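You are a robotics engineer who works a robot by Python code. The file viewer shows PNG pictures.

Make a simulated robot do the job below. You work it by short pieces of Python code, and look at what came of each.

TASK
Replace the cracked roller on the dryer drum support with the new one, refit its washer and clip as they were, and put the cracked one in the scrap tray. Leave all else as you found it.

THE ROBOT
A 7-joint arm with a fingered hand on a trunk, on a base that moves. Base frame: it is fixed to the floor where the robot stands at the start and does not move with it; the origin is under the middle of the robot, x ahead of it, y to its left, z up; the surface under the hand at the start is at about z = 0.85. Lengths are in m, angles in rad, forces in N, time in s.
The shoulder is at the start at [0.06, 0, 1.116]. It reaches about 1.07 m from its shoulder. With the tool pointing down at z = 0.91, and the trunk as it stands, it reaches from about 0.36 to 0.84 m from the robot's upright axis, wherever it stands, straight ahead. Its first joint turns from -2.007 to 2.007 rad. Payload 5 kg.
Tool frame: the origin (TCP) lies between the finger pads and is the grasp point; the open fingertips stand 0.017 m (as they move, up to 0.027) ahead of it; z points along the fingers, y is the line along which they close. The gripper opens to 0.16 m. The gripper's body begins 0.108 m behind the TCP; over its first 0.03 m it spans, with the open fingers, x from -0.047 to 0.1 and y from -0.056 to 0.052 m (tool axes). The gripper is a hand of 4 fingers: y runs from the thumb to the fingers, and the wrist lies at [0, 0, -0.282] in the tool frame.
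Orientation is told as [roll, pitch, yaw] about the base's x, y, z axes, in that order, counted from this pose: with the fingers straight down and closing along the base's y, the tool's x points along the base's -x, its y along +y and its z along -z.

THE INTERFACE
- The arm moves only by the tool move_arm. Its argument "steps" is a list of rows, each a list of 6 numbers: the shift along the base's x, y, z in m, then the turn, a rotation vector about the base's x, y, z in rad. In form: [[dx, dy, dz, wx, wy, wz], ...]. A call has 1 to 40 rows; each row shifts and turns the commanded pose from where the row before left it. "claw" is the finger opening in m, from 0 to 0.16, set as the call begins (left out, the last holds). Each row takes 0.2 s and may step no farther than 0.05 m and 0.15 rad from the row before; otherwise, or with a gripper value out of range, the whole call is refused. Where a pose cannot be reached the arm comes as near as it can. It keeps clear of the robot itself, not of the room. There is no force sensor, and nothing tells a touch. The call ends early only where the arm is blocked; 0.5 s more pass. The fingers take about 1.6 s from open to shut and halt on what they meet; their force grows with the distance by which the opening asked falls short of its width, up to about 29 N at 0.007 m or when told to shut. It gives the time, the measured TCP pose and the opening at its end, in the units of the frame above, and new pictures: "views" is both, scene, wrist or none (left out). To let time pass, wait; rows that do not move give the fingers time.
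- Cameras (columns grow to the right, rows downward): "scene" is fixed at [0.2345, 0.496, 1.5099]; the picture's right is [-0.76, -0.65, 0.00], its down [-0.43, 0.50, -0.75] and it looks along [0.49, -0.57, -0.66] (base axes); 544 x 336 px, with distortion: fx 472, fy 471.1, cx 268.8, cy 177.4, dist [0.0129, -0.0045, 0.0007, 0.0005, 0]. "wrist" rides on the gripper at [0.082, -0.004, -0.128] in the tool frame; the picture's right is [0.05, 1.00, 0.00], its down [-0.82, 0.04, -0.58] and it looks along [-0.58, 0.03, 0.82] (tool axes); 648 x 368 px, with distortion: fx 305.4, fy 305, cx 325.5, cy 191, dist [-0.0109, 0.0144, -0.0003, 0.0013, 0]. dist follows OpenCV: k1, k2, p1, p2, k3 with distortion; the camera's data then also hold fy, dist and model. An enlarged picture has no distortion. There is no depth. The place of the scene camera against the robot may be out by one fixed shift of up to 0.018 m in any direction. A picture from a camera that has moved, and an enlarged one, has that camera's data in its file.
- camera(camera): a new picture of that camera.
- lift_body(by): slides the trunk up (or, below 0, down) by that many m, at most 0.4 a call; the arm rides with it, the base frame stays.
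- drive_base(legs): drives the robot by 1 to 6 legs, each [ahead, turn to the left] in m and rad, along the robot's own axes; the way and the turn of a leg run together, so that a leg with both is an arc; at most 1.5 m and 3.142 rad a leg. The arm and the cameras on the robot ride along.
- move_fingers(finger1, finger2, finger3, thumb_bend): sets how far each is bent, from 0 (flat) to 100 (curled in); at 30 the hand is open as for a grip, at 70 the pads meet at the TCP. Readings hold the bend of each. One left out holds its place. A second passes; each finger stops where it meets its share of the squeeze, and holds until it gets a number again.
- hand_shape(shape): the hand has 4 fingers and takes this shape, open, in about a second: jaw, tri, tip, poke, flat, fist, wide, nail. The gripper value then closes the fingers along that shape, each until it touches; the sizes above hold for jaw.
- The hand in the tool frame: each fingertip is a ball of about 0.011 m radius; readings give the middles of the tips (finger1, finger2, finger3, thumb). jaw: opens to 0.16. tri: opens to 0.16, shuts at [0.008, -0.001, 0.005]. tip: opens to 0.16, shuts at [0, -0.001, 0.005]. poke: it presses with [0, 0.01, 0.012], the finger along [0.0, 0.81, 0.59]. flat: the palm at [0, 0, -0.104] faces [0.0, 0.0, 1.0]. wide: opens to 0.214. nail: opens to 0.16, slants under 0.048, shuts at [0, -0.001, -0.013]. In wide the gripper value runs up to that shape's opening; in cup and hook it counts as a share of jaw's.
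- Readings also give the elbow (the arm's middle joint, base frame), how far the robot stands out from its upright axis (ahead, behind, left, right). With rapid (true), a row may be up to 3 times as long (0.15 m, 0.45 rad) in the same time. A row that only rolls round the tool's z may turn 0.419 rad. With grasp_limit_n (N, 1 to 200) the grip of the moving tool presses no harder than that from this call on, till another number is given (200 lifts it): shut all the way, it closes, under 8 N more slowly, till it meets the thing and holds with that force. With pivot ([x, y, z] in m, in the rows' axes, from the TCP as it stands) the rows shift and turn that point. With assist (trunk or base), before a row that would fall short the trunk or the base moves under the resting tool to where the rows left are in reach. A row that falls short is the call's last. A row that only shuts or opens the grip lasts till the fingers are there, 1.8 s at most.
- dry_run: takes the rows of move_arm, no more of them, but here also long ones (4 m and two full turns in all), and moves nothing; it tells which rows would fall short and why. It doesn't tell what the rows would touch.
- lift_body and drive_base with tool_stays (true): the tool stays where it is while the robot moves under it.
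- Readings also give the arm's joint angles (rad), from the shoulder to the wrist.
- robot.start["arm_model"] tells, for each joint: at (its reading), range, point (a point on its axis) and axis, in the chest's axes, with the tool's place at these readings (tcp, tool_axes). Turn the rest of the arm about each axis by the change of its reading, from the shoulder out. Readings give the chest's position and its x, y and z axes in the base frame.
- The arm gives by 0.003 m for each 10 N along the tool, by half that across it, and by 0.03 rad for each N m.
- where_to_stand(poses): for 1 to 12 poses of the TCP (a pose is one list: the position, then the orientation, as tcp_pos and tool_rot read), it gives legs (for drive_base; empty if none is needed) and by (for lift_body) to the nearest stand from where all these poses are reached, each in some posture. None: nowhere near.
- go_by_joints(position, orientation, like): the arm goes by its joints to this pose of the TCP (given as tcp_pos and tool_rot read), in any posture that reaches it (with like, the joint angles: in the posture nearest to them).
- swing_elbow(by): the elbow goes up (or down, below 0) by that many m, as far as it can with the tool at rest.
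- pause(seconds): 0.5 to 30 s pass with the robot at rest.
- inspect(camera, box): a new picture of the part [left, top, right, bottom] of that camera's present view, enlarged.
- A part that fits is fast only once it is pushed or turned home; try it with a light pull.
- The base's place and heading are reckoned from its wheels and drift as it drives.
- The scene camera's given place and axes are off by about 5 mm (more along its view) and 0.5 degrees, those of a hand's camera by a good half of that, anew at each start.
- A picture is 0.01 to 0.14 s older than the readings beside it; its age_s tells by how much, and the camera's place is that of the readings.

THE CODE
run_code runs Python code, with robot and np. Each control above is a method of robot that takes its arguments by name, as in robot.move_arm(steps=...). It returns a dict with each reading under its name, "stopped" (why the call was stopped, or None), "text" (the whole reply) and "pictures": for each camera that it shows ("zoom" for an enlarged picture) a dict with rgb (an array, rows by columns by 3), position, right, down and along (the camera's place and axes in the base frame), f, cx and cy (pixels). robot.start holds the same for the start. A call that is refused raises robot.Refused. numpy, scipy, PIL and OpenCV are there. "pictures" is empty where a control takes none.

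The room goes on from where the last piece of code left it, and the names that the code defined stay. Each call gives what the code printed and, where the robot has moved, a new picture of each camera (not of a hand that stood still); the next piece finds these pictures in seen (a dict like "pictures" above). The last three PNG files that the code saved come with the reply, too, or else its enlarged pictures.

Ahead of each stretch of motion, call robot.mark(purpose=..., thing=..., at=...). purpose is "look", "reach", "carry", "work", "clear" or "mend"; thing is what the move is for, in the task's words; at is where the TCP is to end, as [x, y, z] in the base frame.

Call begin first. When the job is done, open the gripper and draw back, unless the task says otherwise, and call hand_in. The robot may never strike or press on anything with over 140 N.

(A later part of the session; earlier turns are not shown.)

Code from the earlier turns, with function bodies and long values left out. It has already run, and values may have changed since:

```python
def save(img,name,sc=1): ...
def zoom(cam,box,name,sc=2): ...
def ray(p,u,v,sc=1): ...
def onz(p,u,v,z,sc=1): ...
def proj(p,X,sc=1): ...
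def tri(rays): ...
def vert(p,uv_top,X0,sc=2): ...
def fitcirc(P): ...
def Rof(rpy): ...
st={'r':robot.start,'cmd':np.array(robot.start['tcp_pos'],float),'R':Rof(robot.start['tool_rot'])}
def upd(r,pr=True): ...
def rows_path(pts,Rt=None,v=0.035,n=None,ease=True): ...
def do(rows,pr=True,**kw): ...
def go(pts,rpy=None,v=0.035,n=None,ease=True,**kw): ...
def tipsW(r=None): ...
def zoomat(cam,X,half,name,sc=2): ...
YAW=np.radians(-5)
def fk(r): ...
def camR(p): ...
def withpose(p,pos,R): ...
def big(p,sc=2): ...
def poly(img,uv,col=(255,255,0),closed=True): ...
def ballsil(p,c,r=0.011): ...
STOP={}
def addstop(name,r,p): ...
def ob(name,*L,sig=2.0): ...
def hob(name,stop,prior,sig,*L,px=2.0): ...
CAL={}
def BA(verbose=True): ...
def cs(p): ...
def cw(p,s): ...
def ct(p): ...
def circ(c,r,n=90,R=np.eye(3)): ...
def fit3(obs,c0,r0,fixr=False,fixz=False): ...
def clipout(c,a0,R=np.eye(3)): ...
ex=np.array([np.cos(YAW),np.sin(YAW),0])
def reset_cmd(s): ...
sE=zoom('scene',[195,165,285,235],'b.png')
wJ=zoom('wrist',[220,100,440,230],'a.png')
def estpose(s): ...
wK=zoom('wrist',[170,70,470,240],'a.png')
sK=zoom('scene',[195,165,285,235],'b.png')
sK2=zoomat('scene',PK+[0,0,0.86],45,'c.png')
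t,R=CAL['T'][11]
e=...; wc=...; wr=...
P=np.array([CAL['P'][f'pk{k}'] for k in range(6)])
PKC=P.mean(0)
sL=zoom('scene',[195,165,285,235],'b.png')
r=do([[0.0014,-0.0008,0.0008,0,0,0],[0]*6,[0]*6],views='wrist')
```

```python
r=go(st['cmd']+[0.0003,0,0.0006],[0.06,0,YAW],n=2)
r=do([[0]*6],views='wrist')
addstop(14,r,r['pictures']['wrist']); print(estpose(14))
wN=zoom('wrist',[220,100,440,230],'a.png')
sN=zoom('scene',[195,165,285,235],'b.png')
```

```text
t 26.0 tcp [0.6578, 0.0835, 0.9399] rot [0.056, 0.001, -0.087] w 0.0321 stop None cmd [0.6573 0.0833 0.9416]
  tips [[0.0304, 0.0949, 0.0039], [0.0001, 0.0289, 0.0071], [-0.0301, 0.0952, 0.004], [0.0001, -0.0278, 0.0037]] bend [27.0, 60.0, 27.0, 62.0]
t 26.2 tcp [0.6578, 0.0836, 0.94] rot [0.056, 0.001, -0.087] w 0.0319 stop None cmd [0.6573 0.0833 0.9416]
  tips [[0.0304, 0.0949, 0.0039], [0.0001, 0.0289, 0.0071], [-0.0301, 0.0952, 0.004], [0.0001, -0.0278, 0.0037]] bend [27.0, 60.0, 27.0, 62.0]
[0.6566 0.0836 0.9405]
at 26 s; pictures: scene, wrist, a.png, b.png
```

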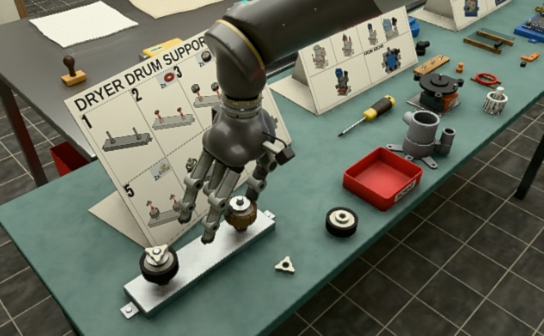

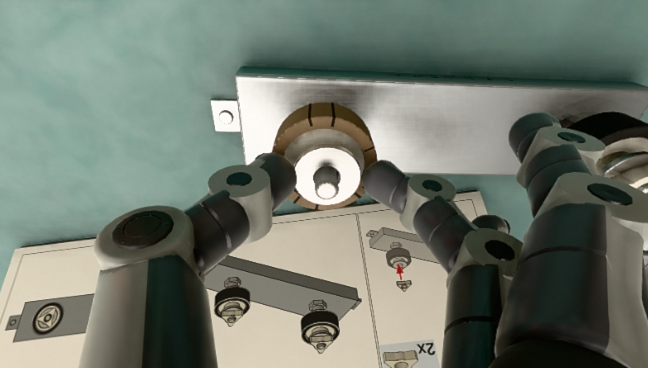

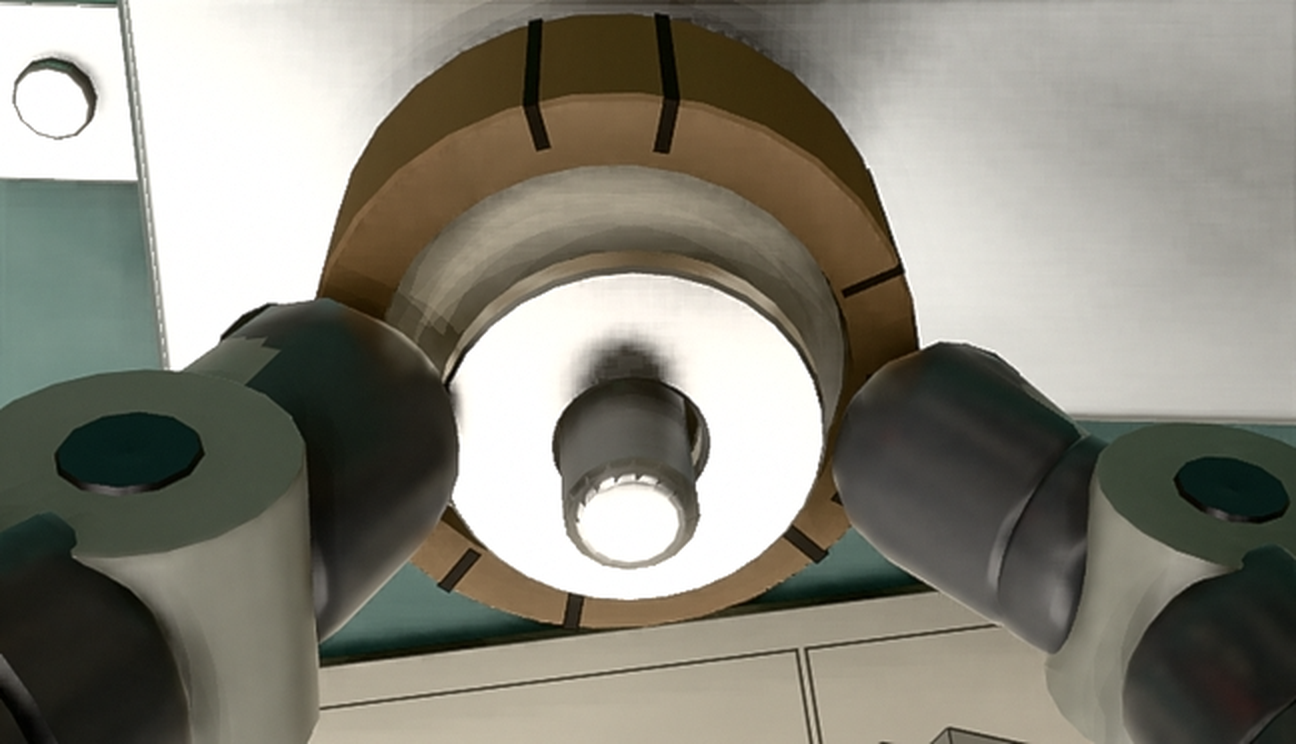

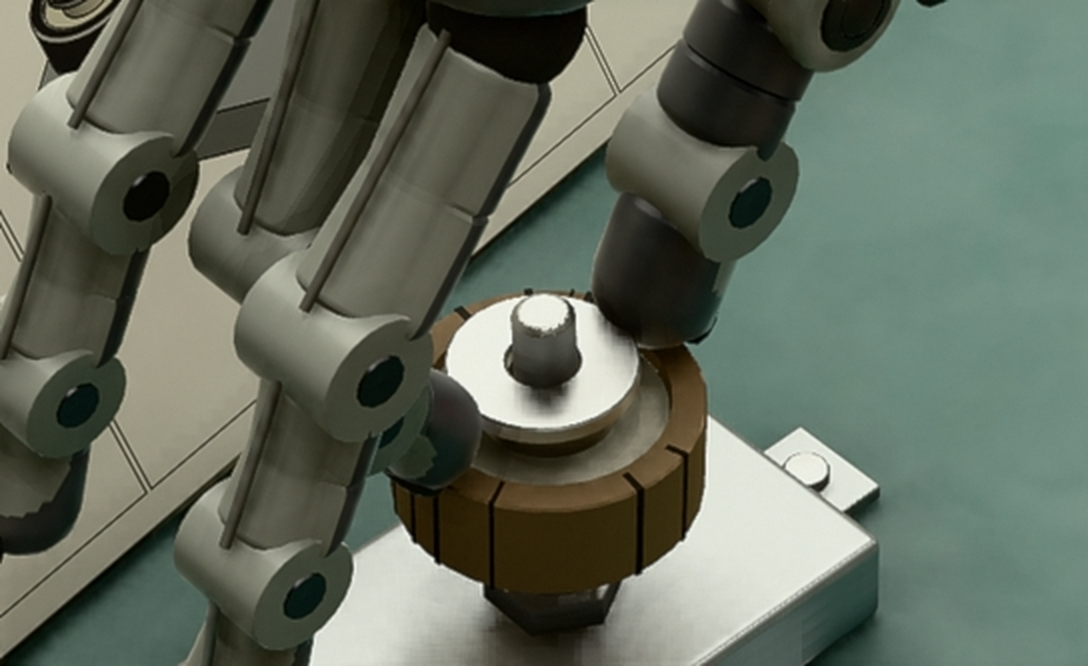

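```python
def ontool(q,u,v,T,x,sc=2):
    o,dd=ray(q,u,v,sc); t,R=T; o=R.T@(o-t); dd=R.T@dd; return o+dd*(x-o[0])/dd[0]
def crop(p,box,name,k=8):
    im=np.asarray(p['rgb']).astype(np.uint8); x0,y0,x1,y1=[b//2 for b in box]
    im=np.clip(255*(im[y0:y1,x0:x1]/255.)**0.6,0,255).astype(np.uint8)
    save(im,name,k)
crop(sK,(280,360,480,520),'a.png'); crop(sE,(400,180,700,340),'b.png');crop(sL,(320,370,520,530),'c.png')
for x in (0.003,0.006):
    print(x,'finger',ontool(cs(sK),392,497,CAL['T'][11],x),ontool(cs(sE),528,322,CAL['T'][5],x),'thumb',ontool(cs(sK),735,293,CAL['T'][11],x),ontool(cs(sE),662,251,CAL['T'][5],x))
```

```text
0.003 finger [0.003  0.0373 0.0192] [0.003  0.0103 0.0184] thumb [ 0.003  -0.0475  0.0218] [ 0.003  -0.0223  0.022 ]
0.006 finger [0.006  0.0397 0.0154] [0.006  0.0128 0.0147] thumb [ 0.006  -0.0446  0.018 ] [ 0.006  -0.0196  0.0182]
at 26 s; pictures: a.png, b.png, c.png
```

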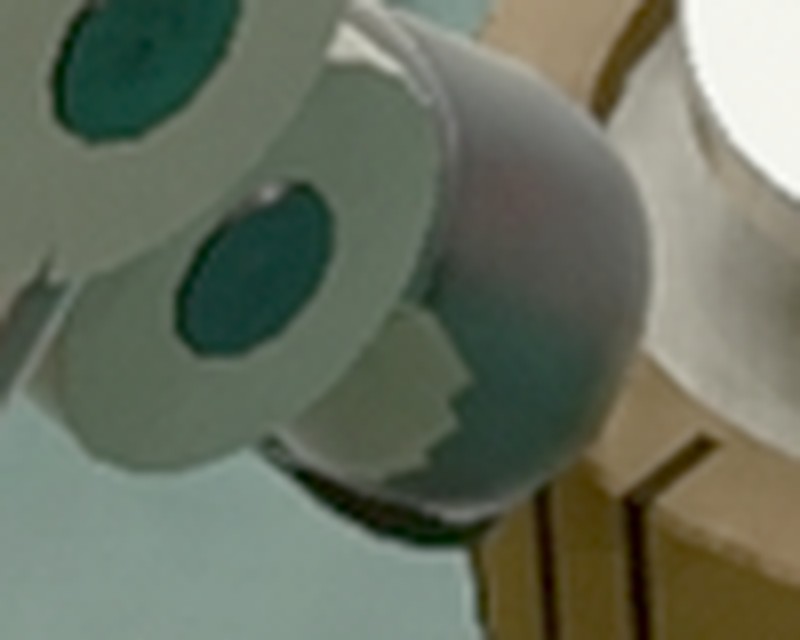

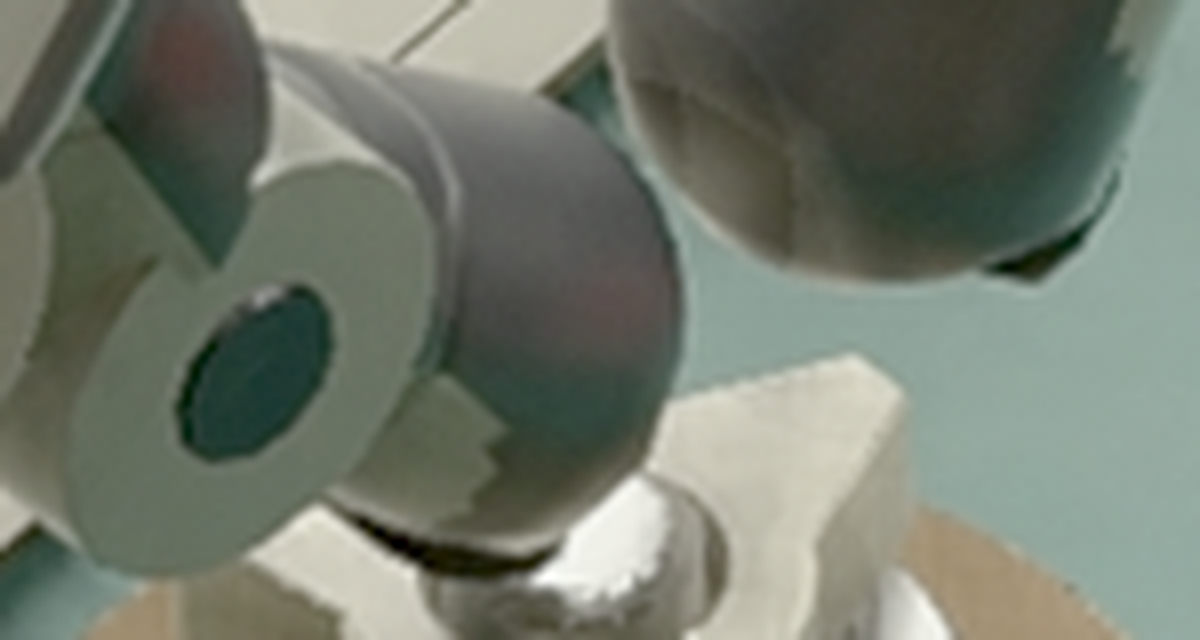

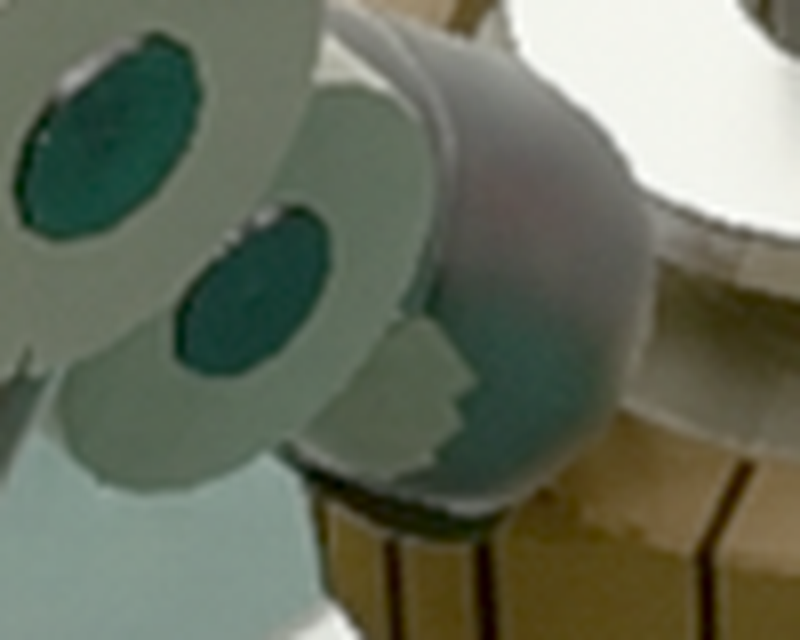

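```python
robot.mark(purpose='mend',thing='washer',at=[0.6575,0.0825,0.9415])
r=go([0.6575,0.0826,0.9415],[0.075,0,YAW],n=3,claw=0.041)
r=do([[0]*6],claw=0.0,grasp_limit_n=7,views='wrist')
addstop(15,r,r['pictures']['wrist']); print(estpose(15))
wO=zoom('wrist',[220,100,440,230],'a.png')
sO=zoom('scene',[195,165,285,235],'b.png')
```

```text
t 27.3 tcp [0.6585, 0.0821, 0.9412] rot [0.072, 0.001, -0.086] w 0.0419 stop None cmd [0.6575 0.0826 0.9415]
  tips [[0.0292, 0.1238, -0.0139], [-0.0001, 0.0305, 0.0065], [-0.0303, 0.1253, -0.0148], [-0.0009, -0.0342, 0.0037]] bend [1.0, 60.0, 1.0, 60.0]
t 28.4 tcp [0.6583, 0.0833, 0.9418] rot [0.072, -0.001, -0.086] w 0.0309 stop None cmd [0.6575 0.0826 0.9415]
  tips [[0.0302, 0.1216, -0.0108], [0.0003, 0.0235, 0.0048], [-0.03, 0.1212, -0.011], [0.0003, -0.027, 0.0033]] bend [5.0, 64.0, 5.0, 63.0]
[0.6578 0.0826 0.942 ]
at 29 s; pictures: scene, wrist, a.png, b.png
```

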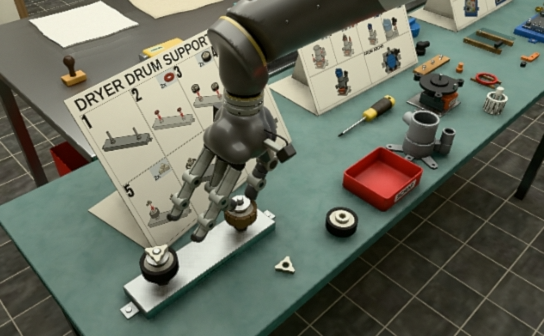

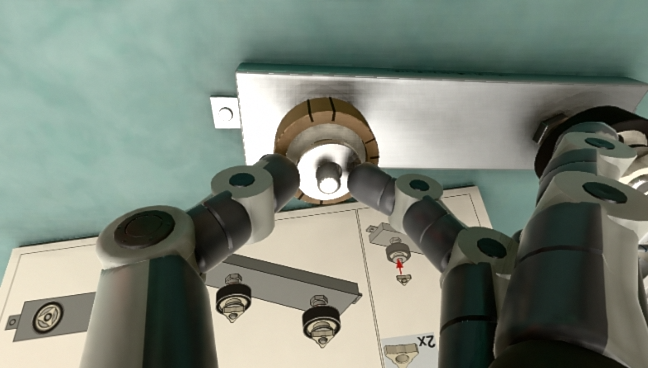

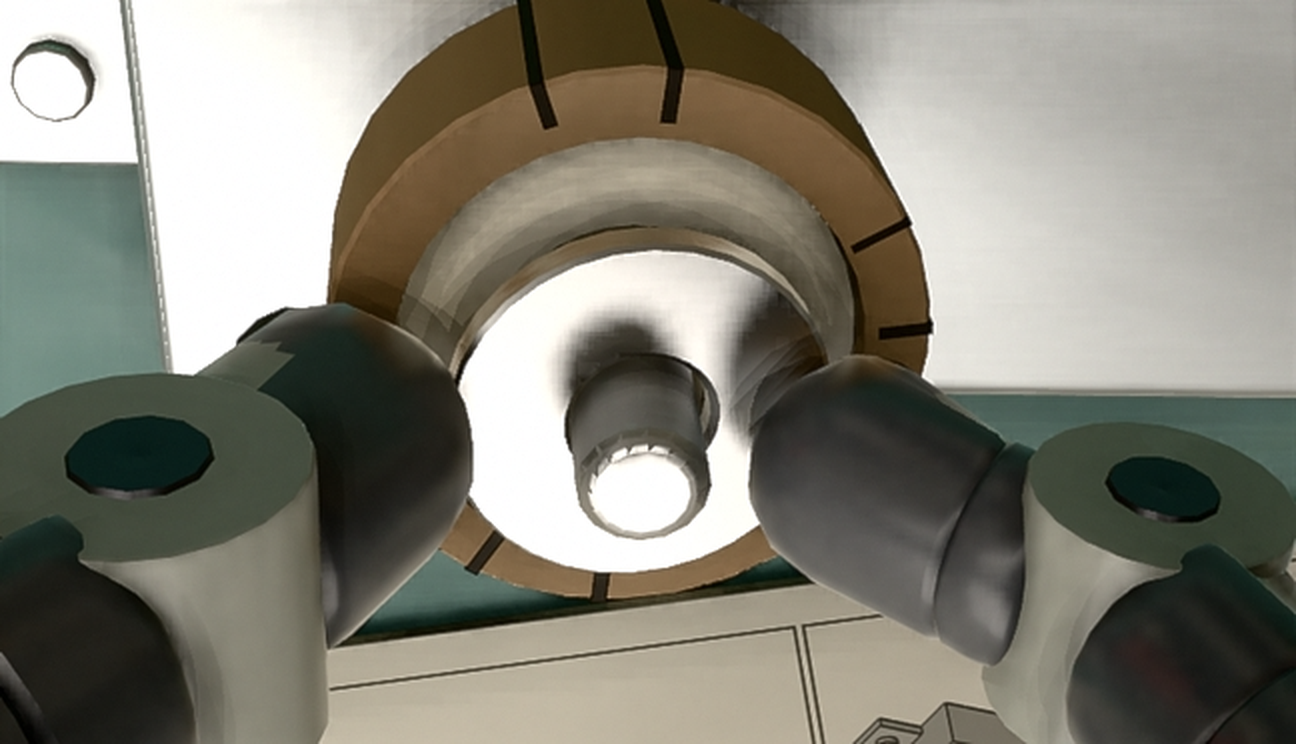

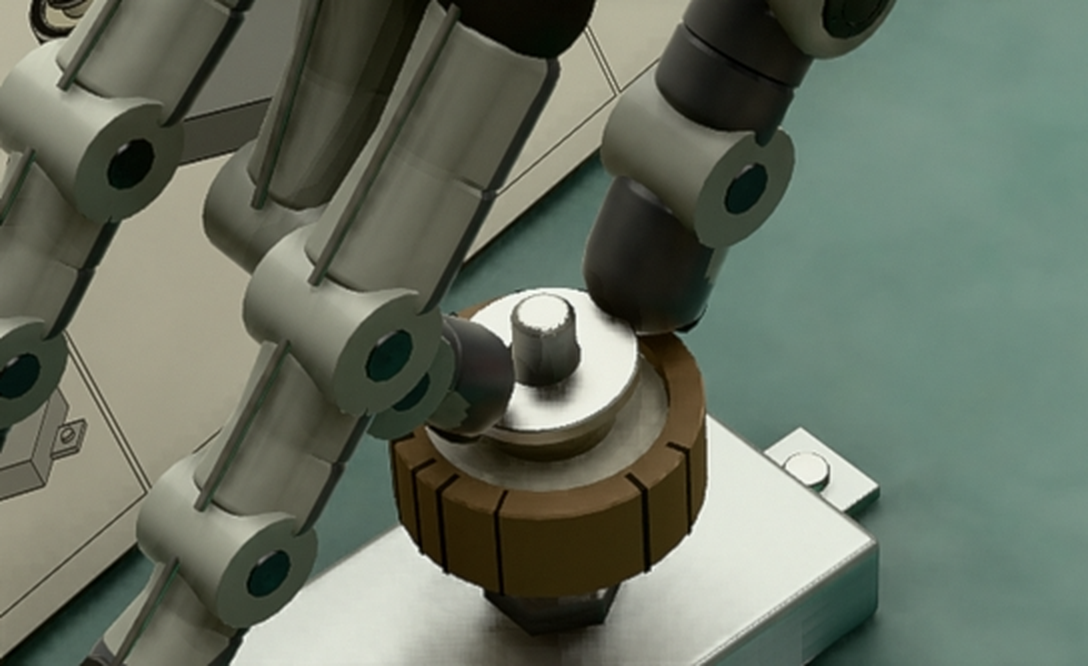

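```python
r=go([0.6575,0.0826,0.9425],[0.025,0,YAW],n=4,claw=0.038,views='wrist')
addstop(16,r,r['pictures']['wrist']); print(estpose(16))
wP=zoom('wrist',[220,100,440,230],'a.png')
sP=zoom('scene',[195,165,285,235],'b.png')
```

```text
t 29.9 tcp [0.6577, 0.0841, 0.9439] rot [0.03, 0.001, -0.086] w 0.0374 stop None cmd [0.6575 0.0826 0.9425]
  tips [[0.0297, 0.1133, -0.0049], [0.0002, 0.0271, 0.0043], [-0.0306, 0.1191, -0.0098], [-0.0001, -0.0304, 0.0039]] bend [11.0, 62.0, 6.0, 61.0]
[0.6581 0.0837 0.9435]
at 30 s; pictures: scene, wrist, a.png, b.png
```

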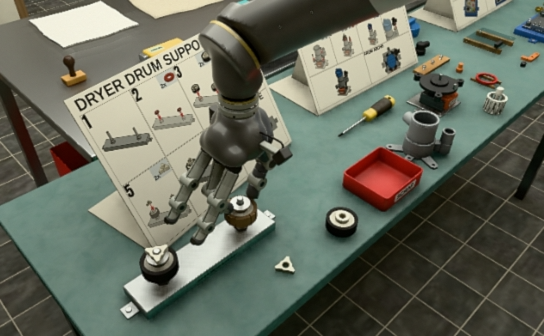

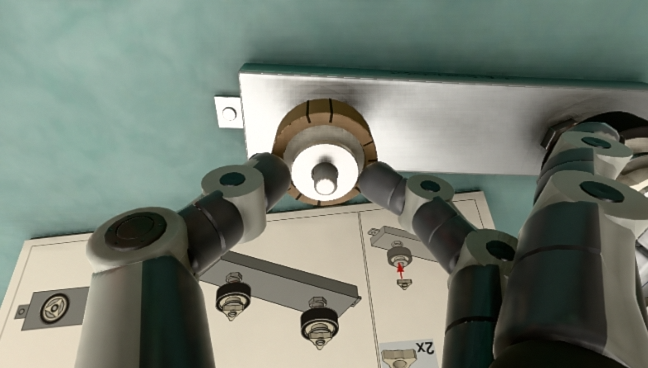

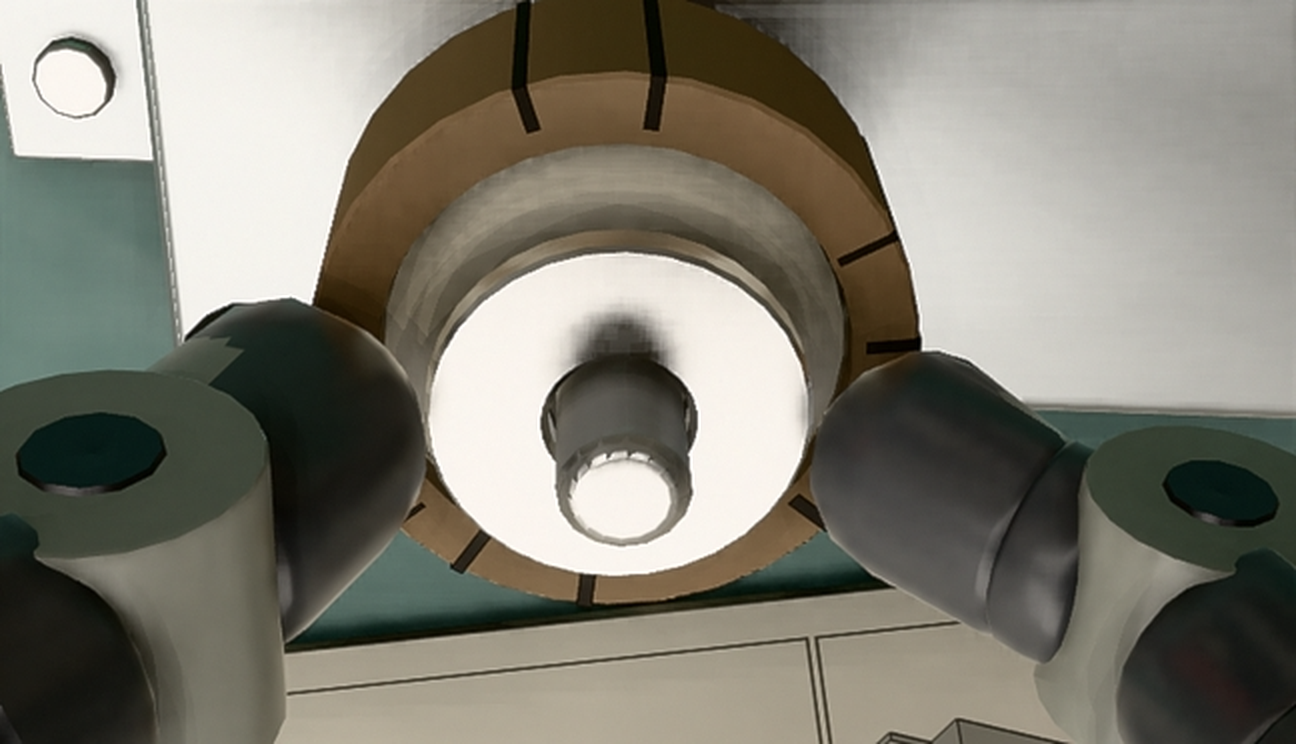

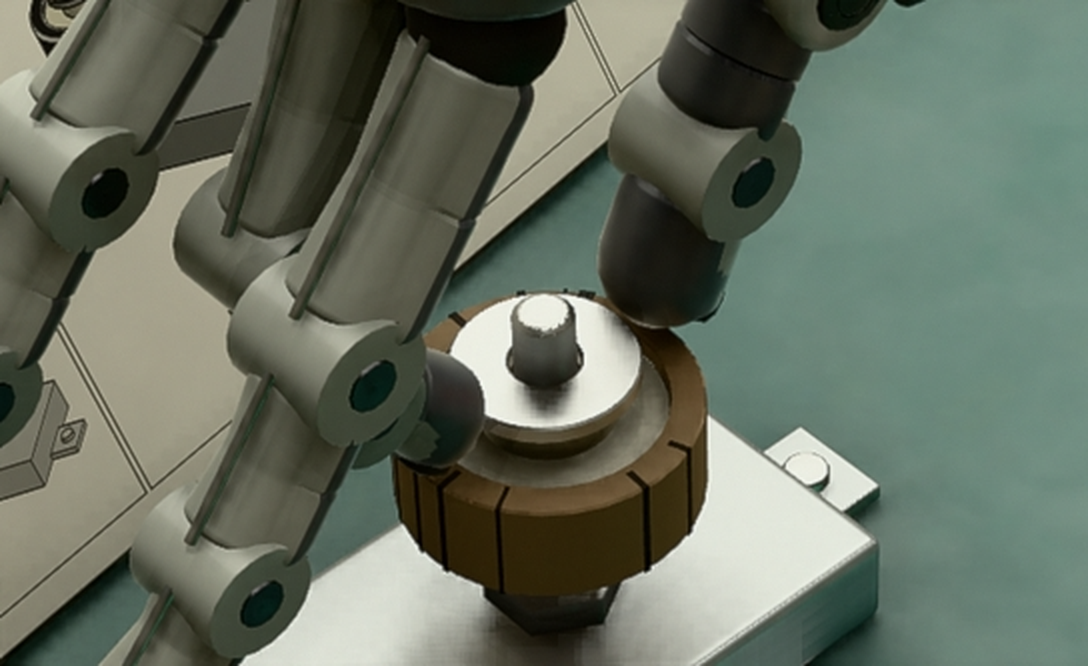

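```python
r=go([0.6574,0.0826,0.9390],[0.012,0,YAW],n=3)
print(fk(r))
r=do([[0]*6,[0]*6],claw=0.031,grasp_limit_n=10,views='wrist')
addstop(17,r,r['pictures']['wrist']); print(estpose(17))
wQ=zoom('wrist',[220,100,440,230],'a.png')
sQ=zoom('scene',[195,165,285,235],'b.png')
```

```text
t 31.1 tcp [0.6572, 0.0828, 0.9394] rot [0.02, -0.001, -0.087] w 0.0386 stop None cmd [0.6574 0.0826 0.939 ]
  tips [[0.0303, 0.1217, -0.0127], [-0.0002, 0.0302, 0.0057], [-0.0295, 0.1234, -0.0132], [-0.0001, -0.0304, 0.0039]] bend [3.0, 60.0, 2.0, 60.0]
(array([0.657 , 0.0826, 0.9406]), array([ 0.0197, -0.0007, -0.0874]))
t 32.1 tcp [0.6572, 0.0832, 0.9389] rot [0.018, 0.0, -0.088] w 0.0323 stop None cmd [0.6574 0.0826 0.939 ]
  tips [[0.0303, 0.1072, -0.001], [-0.0002, 0.0235, 0.0048], [-0.0301, 0.1097, -0.0022], [0.0001, -0.0265, 0.0027]] bend [17.0, 63.0, 14.0, 62.0]
[0.6571 0.083  0.9394]
at 32 s; pictures: scene, wrist, a.png, b.png
```

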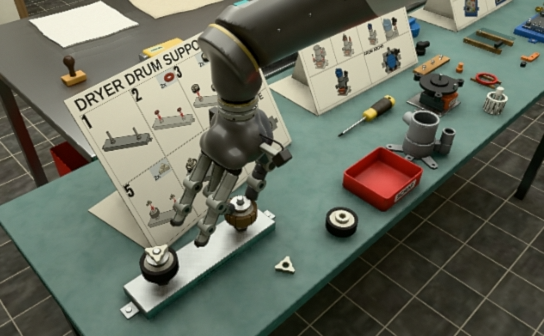

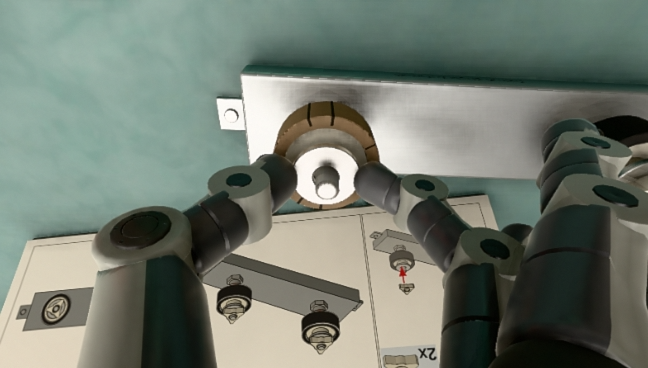

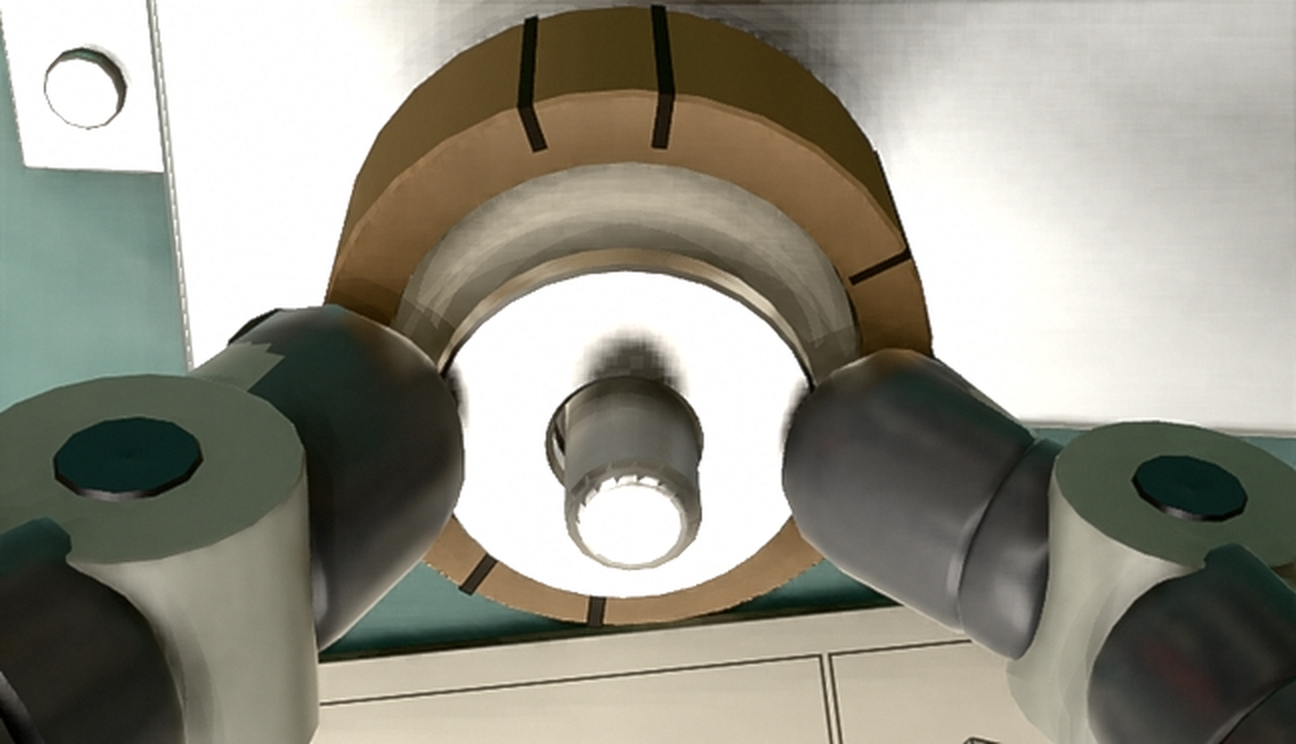

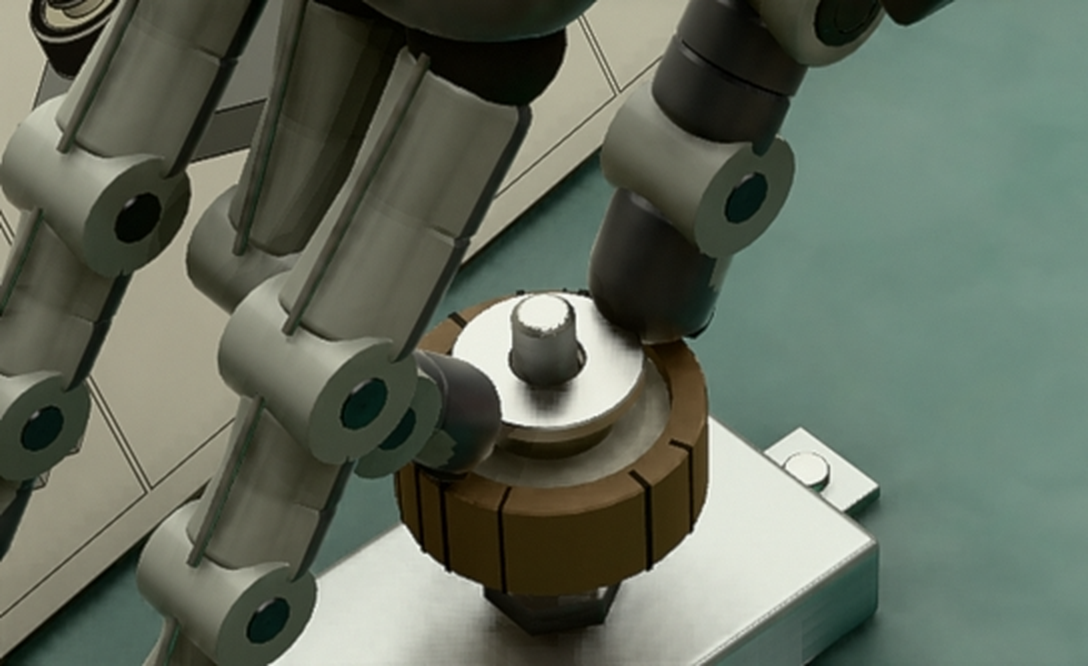

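```python
robot.mark(purpose='carry',thing='washer',at=[0.547,0.089,0.87])
r=do([[0,0.0004,0.002,0,0,0],[0,0.0003,0.003,0,0,0],[0,0,0.003,0,0,0]],views='wrist')
addstop(18,r,r['pictures']['wrist']); print(estpose(18))
wR=zoom('wrist',[220,100,440,230],'a.png')
sR=zoom('scene',[195,165,285,235],'b.png')
```

```text
t 33.2 tcp [0.6586, 0.083, 0.9454] rot [0.018, 0.0, -0.088] w 0.0282 stop None cmd [0.6574 0.0833 0.947 ]
  tips [[0.0301, 0.1087, -0.0015], [-0.0002, 0.022, 0.0048], [-0.0301, 0.1079, -0.0017], [0.0001, -0.0251, 0.0033]] bend [17.0, 65.0, 17.0, 63.0]
[0.6587 0.0835 0.9454]
at 33 s; pictures: scene, wrist, a.png, b.png
```

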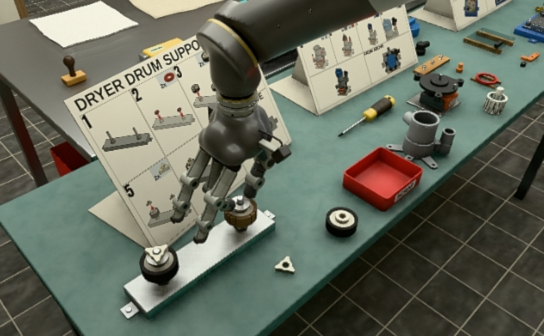

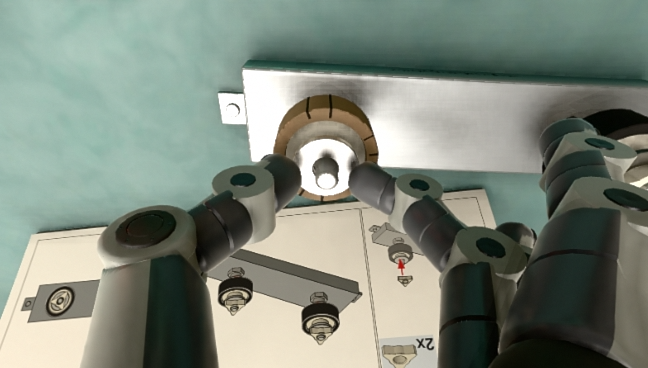

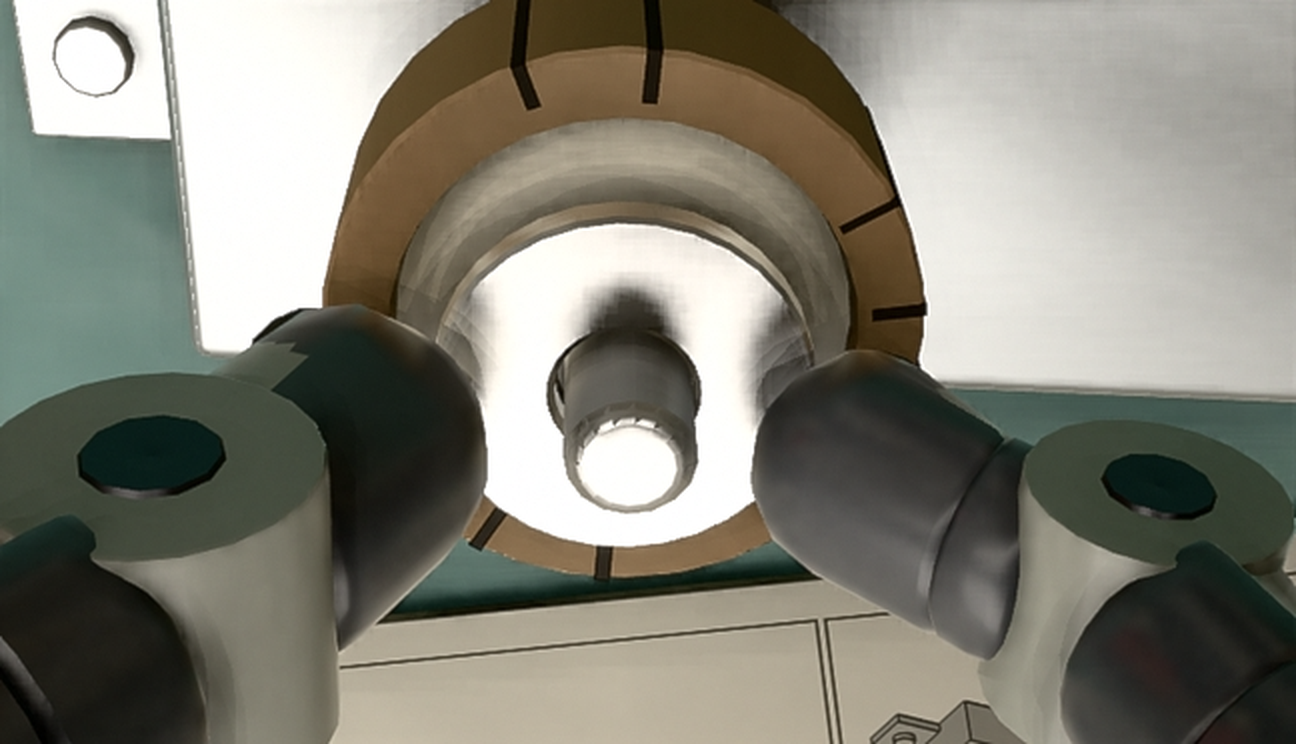

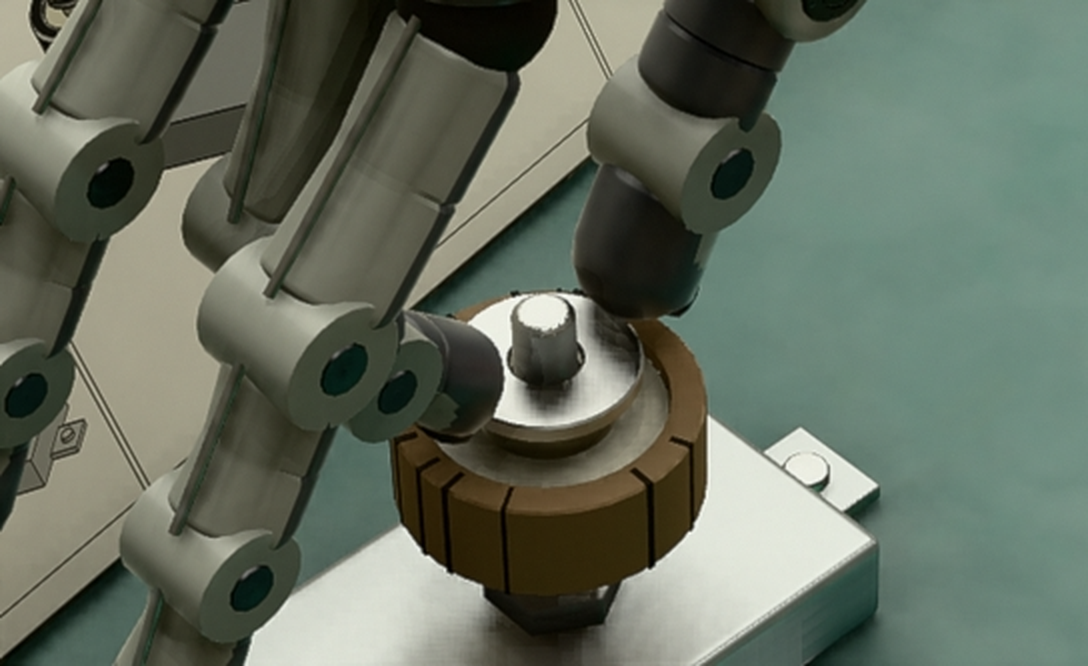

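```python
robot.mark(purpose='mend',thing='washer',at=[0.6575,0.083,0.93])
upd(robot.hand_shape(shape='nail'))
r=go([0.6574,0.0835,0.945],[0.0,0,YAW],n=7,claw=0.046,views='wrist')
addstop(19,r,r['pictures']['wrist']); print(estpose(19))
wS=zoom('wrist',[170,90,470,260],'a.png')
sS=zoom('scene',[195,160,285,230],'b.png')
```

```text
t 34.1 tcp [0.6585, 0.0831, 0.9452] rot [0.018, 0.0, -0.088] w 0.1595 stop None cmd [0.6574 0.0833 0.947 ]
  tips [[0.0299, 0.1213, -0.0119], [-0.0002, 0.089, 0.0065], [-0.0297, 0.1182, -0.0089], [0.0005, -0.0895, 0.0059]] bend [3.0, 31.0, 6.0, 32.0]
t 36.0 tcp [0.6575, 0.0846, 0.9442] rot [0.004, 0.001, -0.086] w 0.0597 stop None cmd [0.6574 0.0835 0.945 ]
  tips [[0.0307, 0.1189, -0.0108], [-0.0001, 0.0342, -0.0113], [-0.03, 0.1251, -0.0155], [0.0002, -0.0497, 0.0026]] bend [4.0, 62.0, 1.0, 50.0]
[0.6577 0.0835 0.9442]
at 36 s; pictures: scene, wrist, a.png, b.png
```

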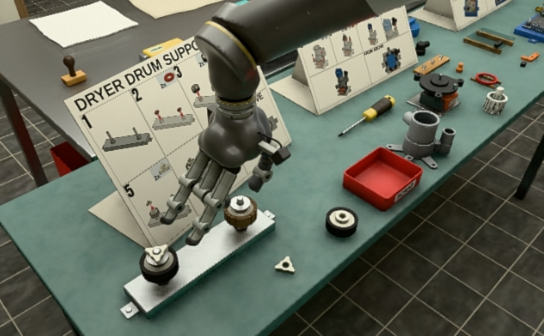

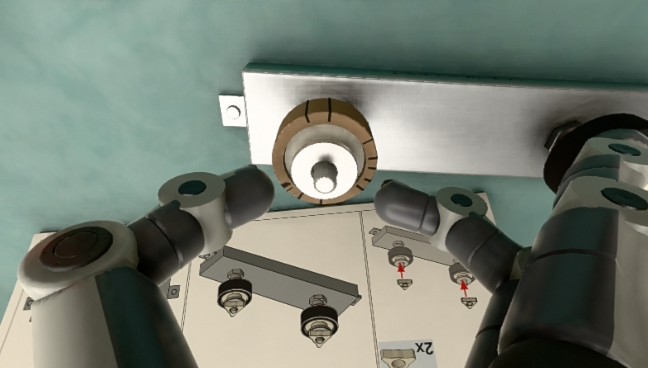

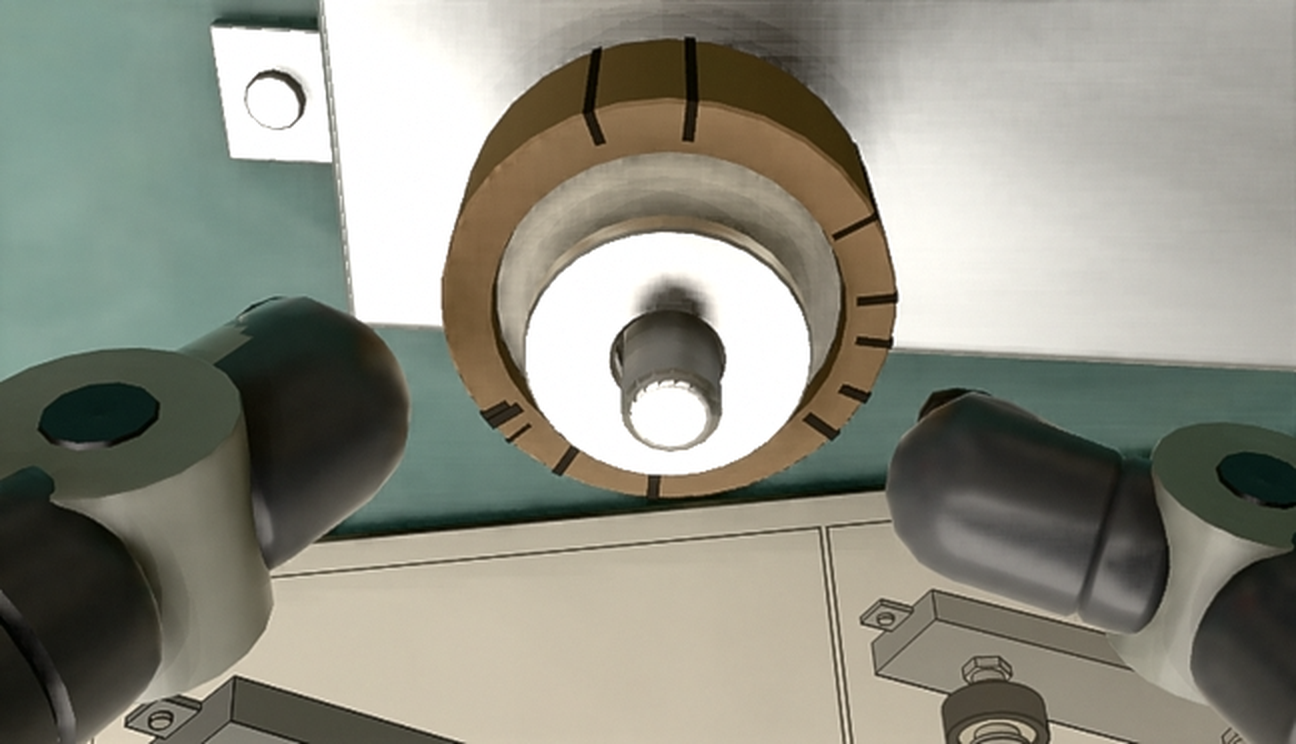

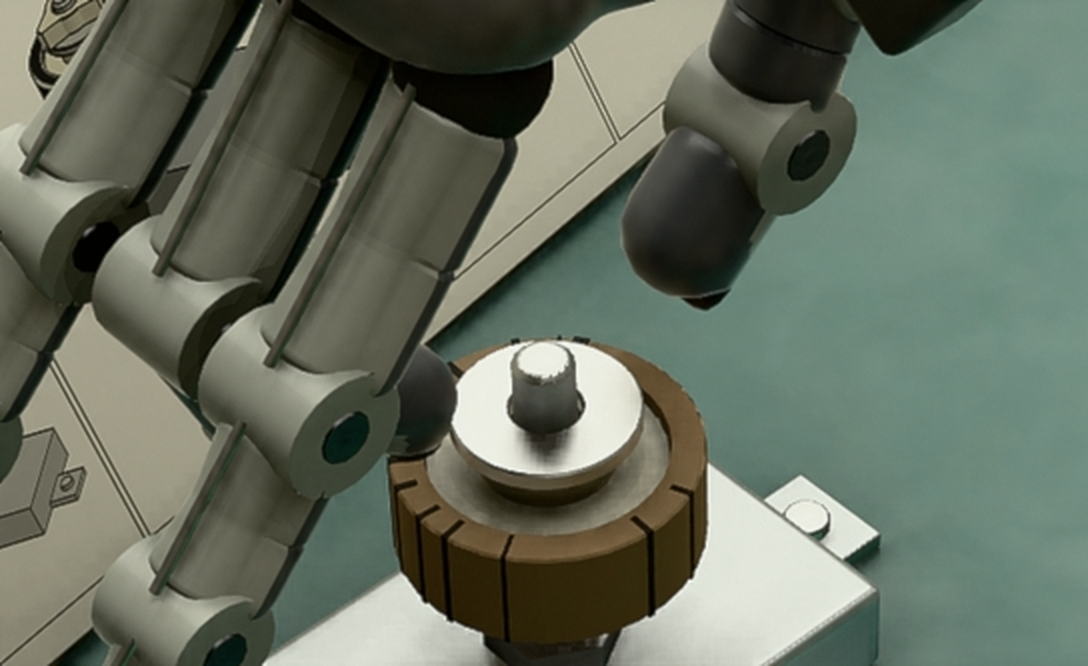

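```python
r=upd(robot.pause(seconds=0.8))
wS2=zoom('wrist',[170,90,470,260],'a.png')
sS2=zoom('scene',[195,160,285,230],'b.png')
```

```text
t 37.2 tcp [0.6575, 0.0846, 0.9441] rot [0.004, 0.001, -0.086] w 0.047 stop None cmd [0.6574 0.0835 0.945 ]
  tips [[0.03, 0.1168, -0.009], [-0.0005, 0.0328, -0.0112], [-0.0295, 0.1239, -0.0133], [-0.0002, -0.0372, -0.0139]] bend [6.0, 63.0, 2.0, 46.0]
at 37 s; pictures: scene, wrist, a.png, b.png
```

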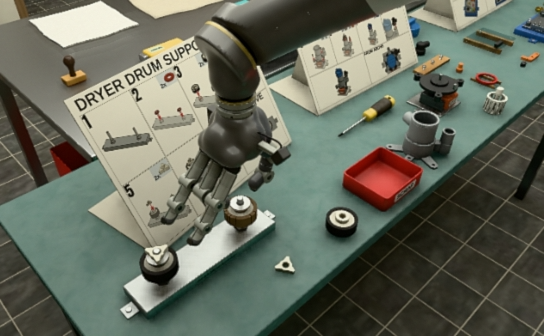

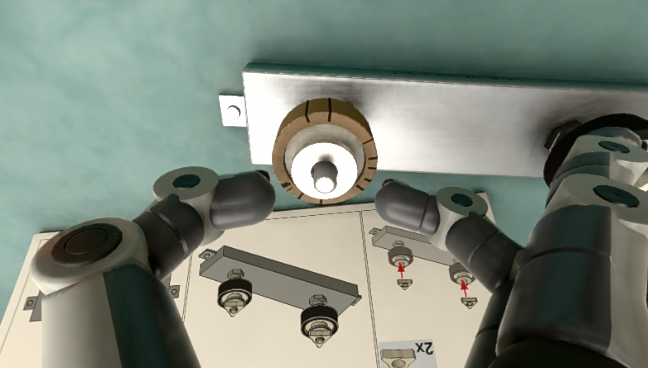

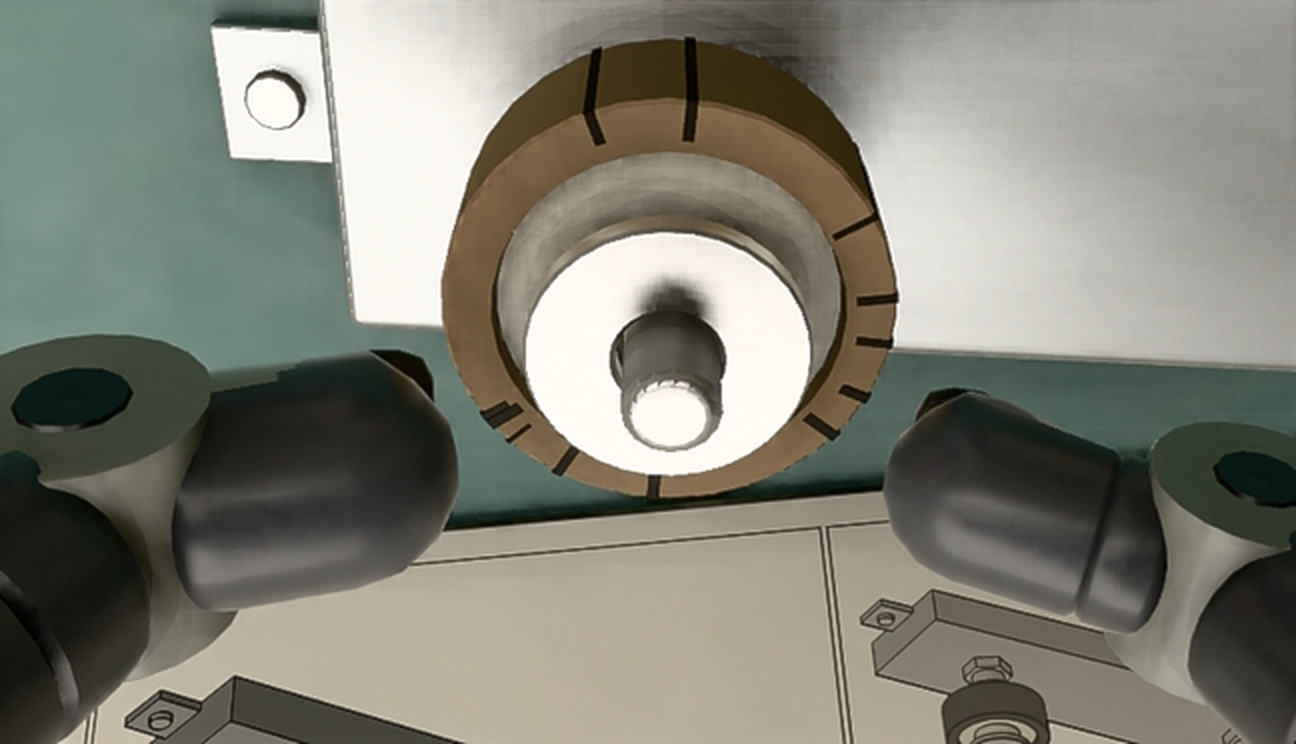

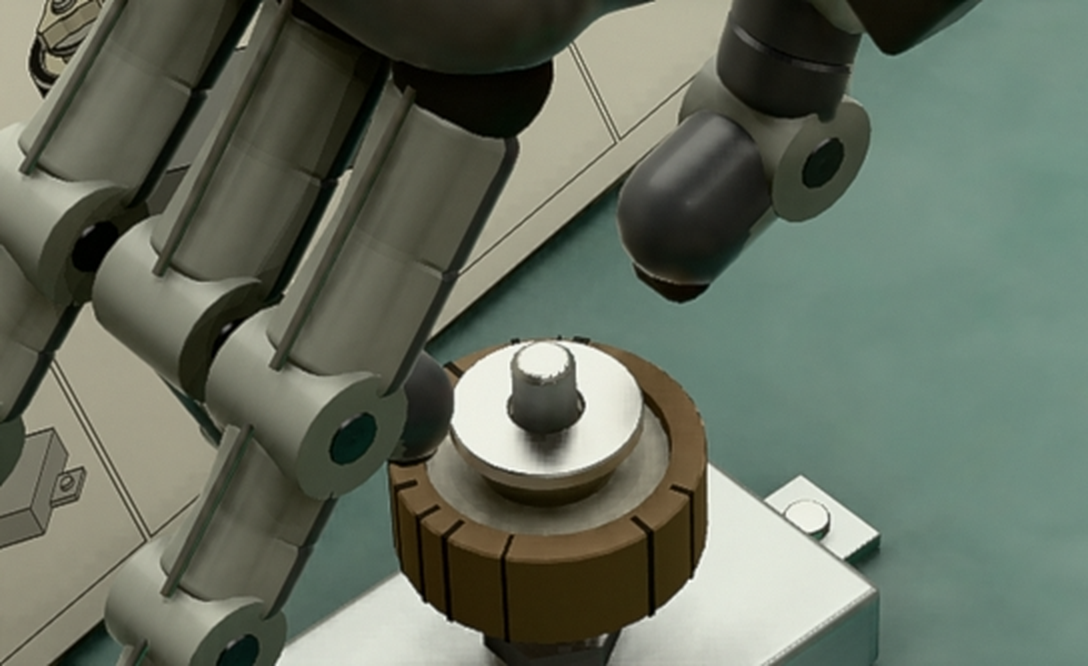

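```python
addstop(19,st['r'],robot.camera(camera='wrist')['pictures']['wrist']); estpose(19)
def zg(cam,box,name,g=0.6):
    p=zoom(cam,box,name); im=np.clip(255*(np.asarray(p['rgb'])/255.)**g,0,255); save(im,name,2); return p
n1=zg('wrist',[205,155,313,225],'a.png')
n2=zg('wrist',[350,160,458,230],'b.png')
n3=zg('scene',[215,160,305,216],'c.png')
```

```text
at 37 s; pictures: a.png, b.png, c.png
```

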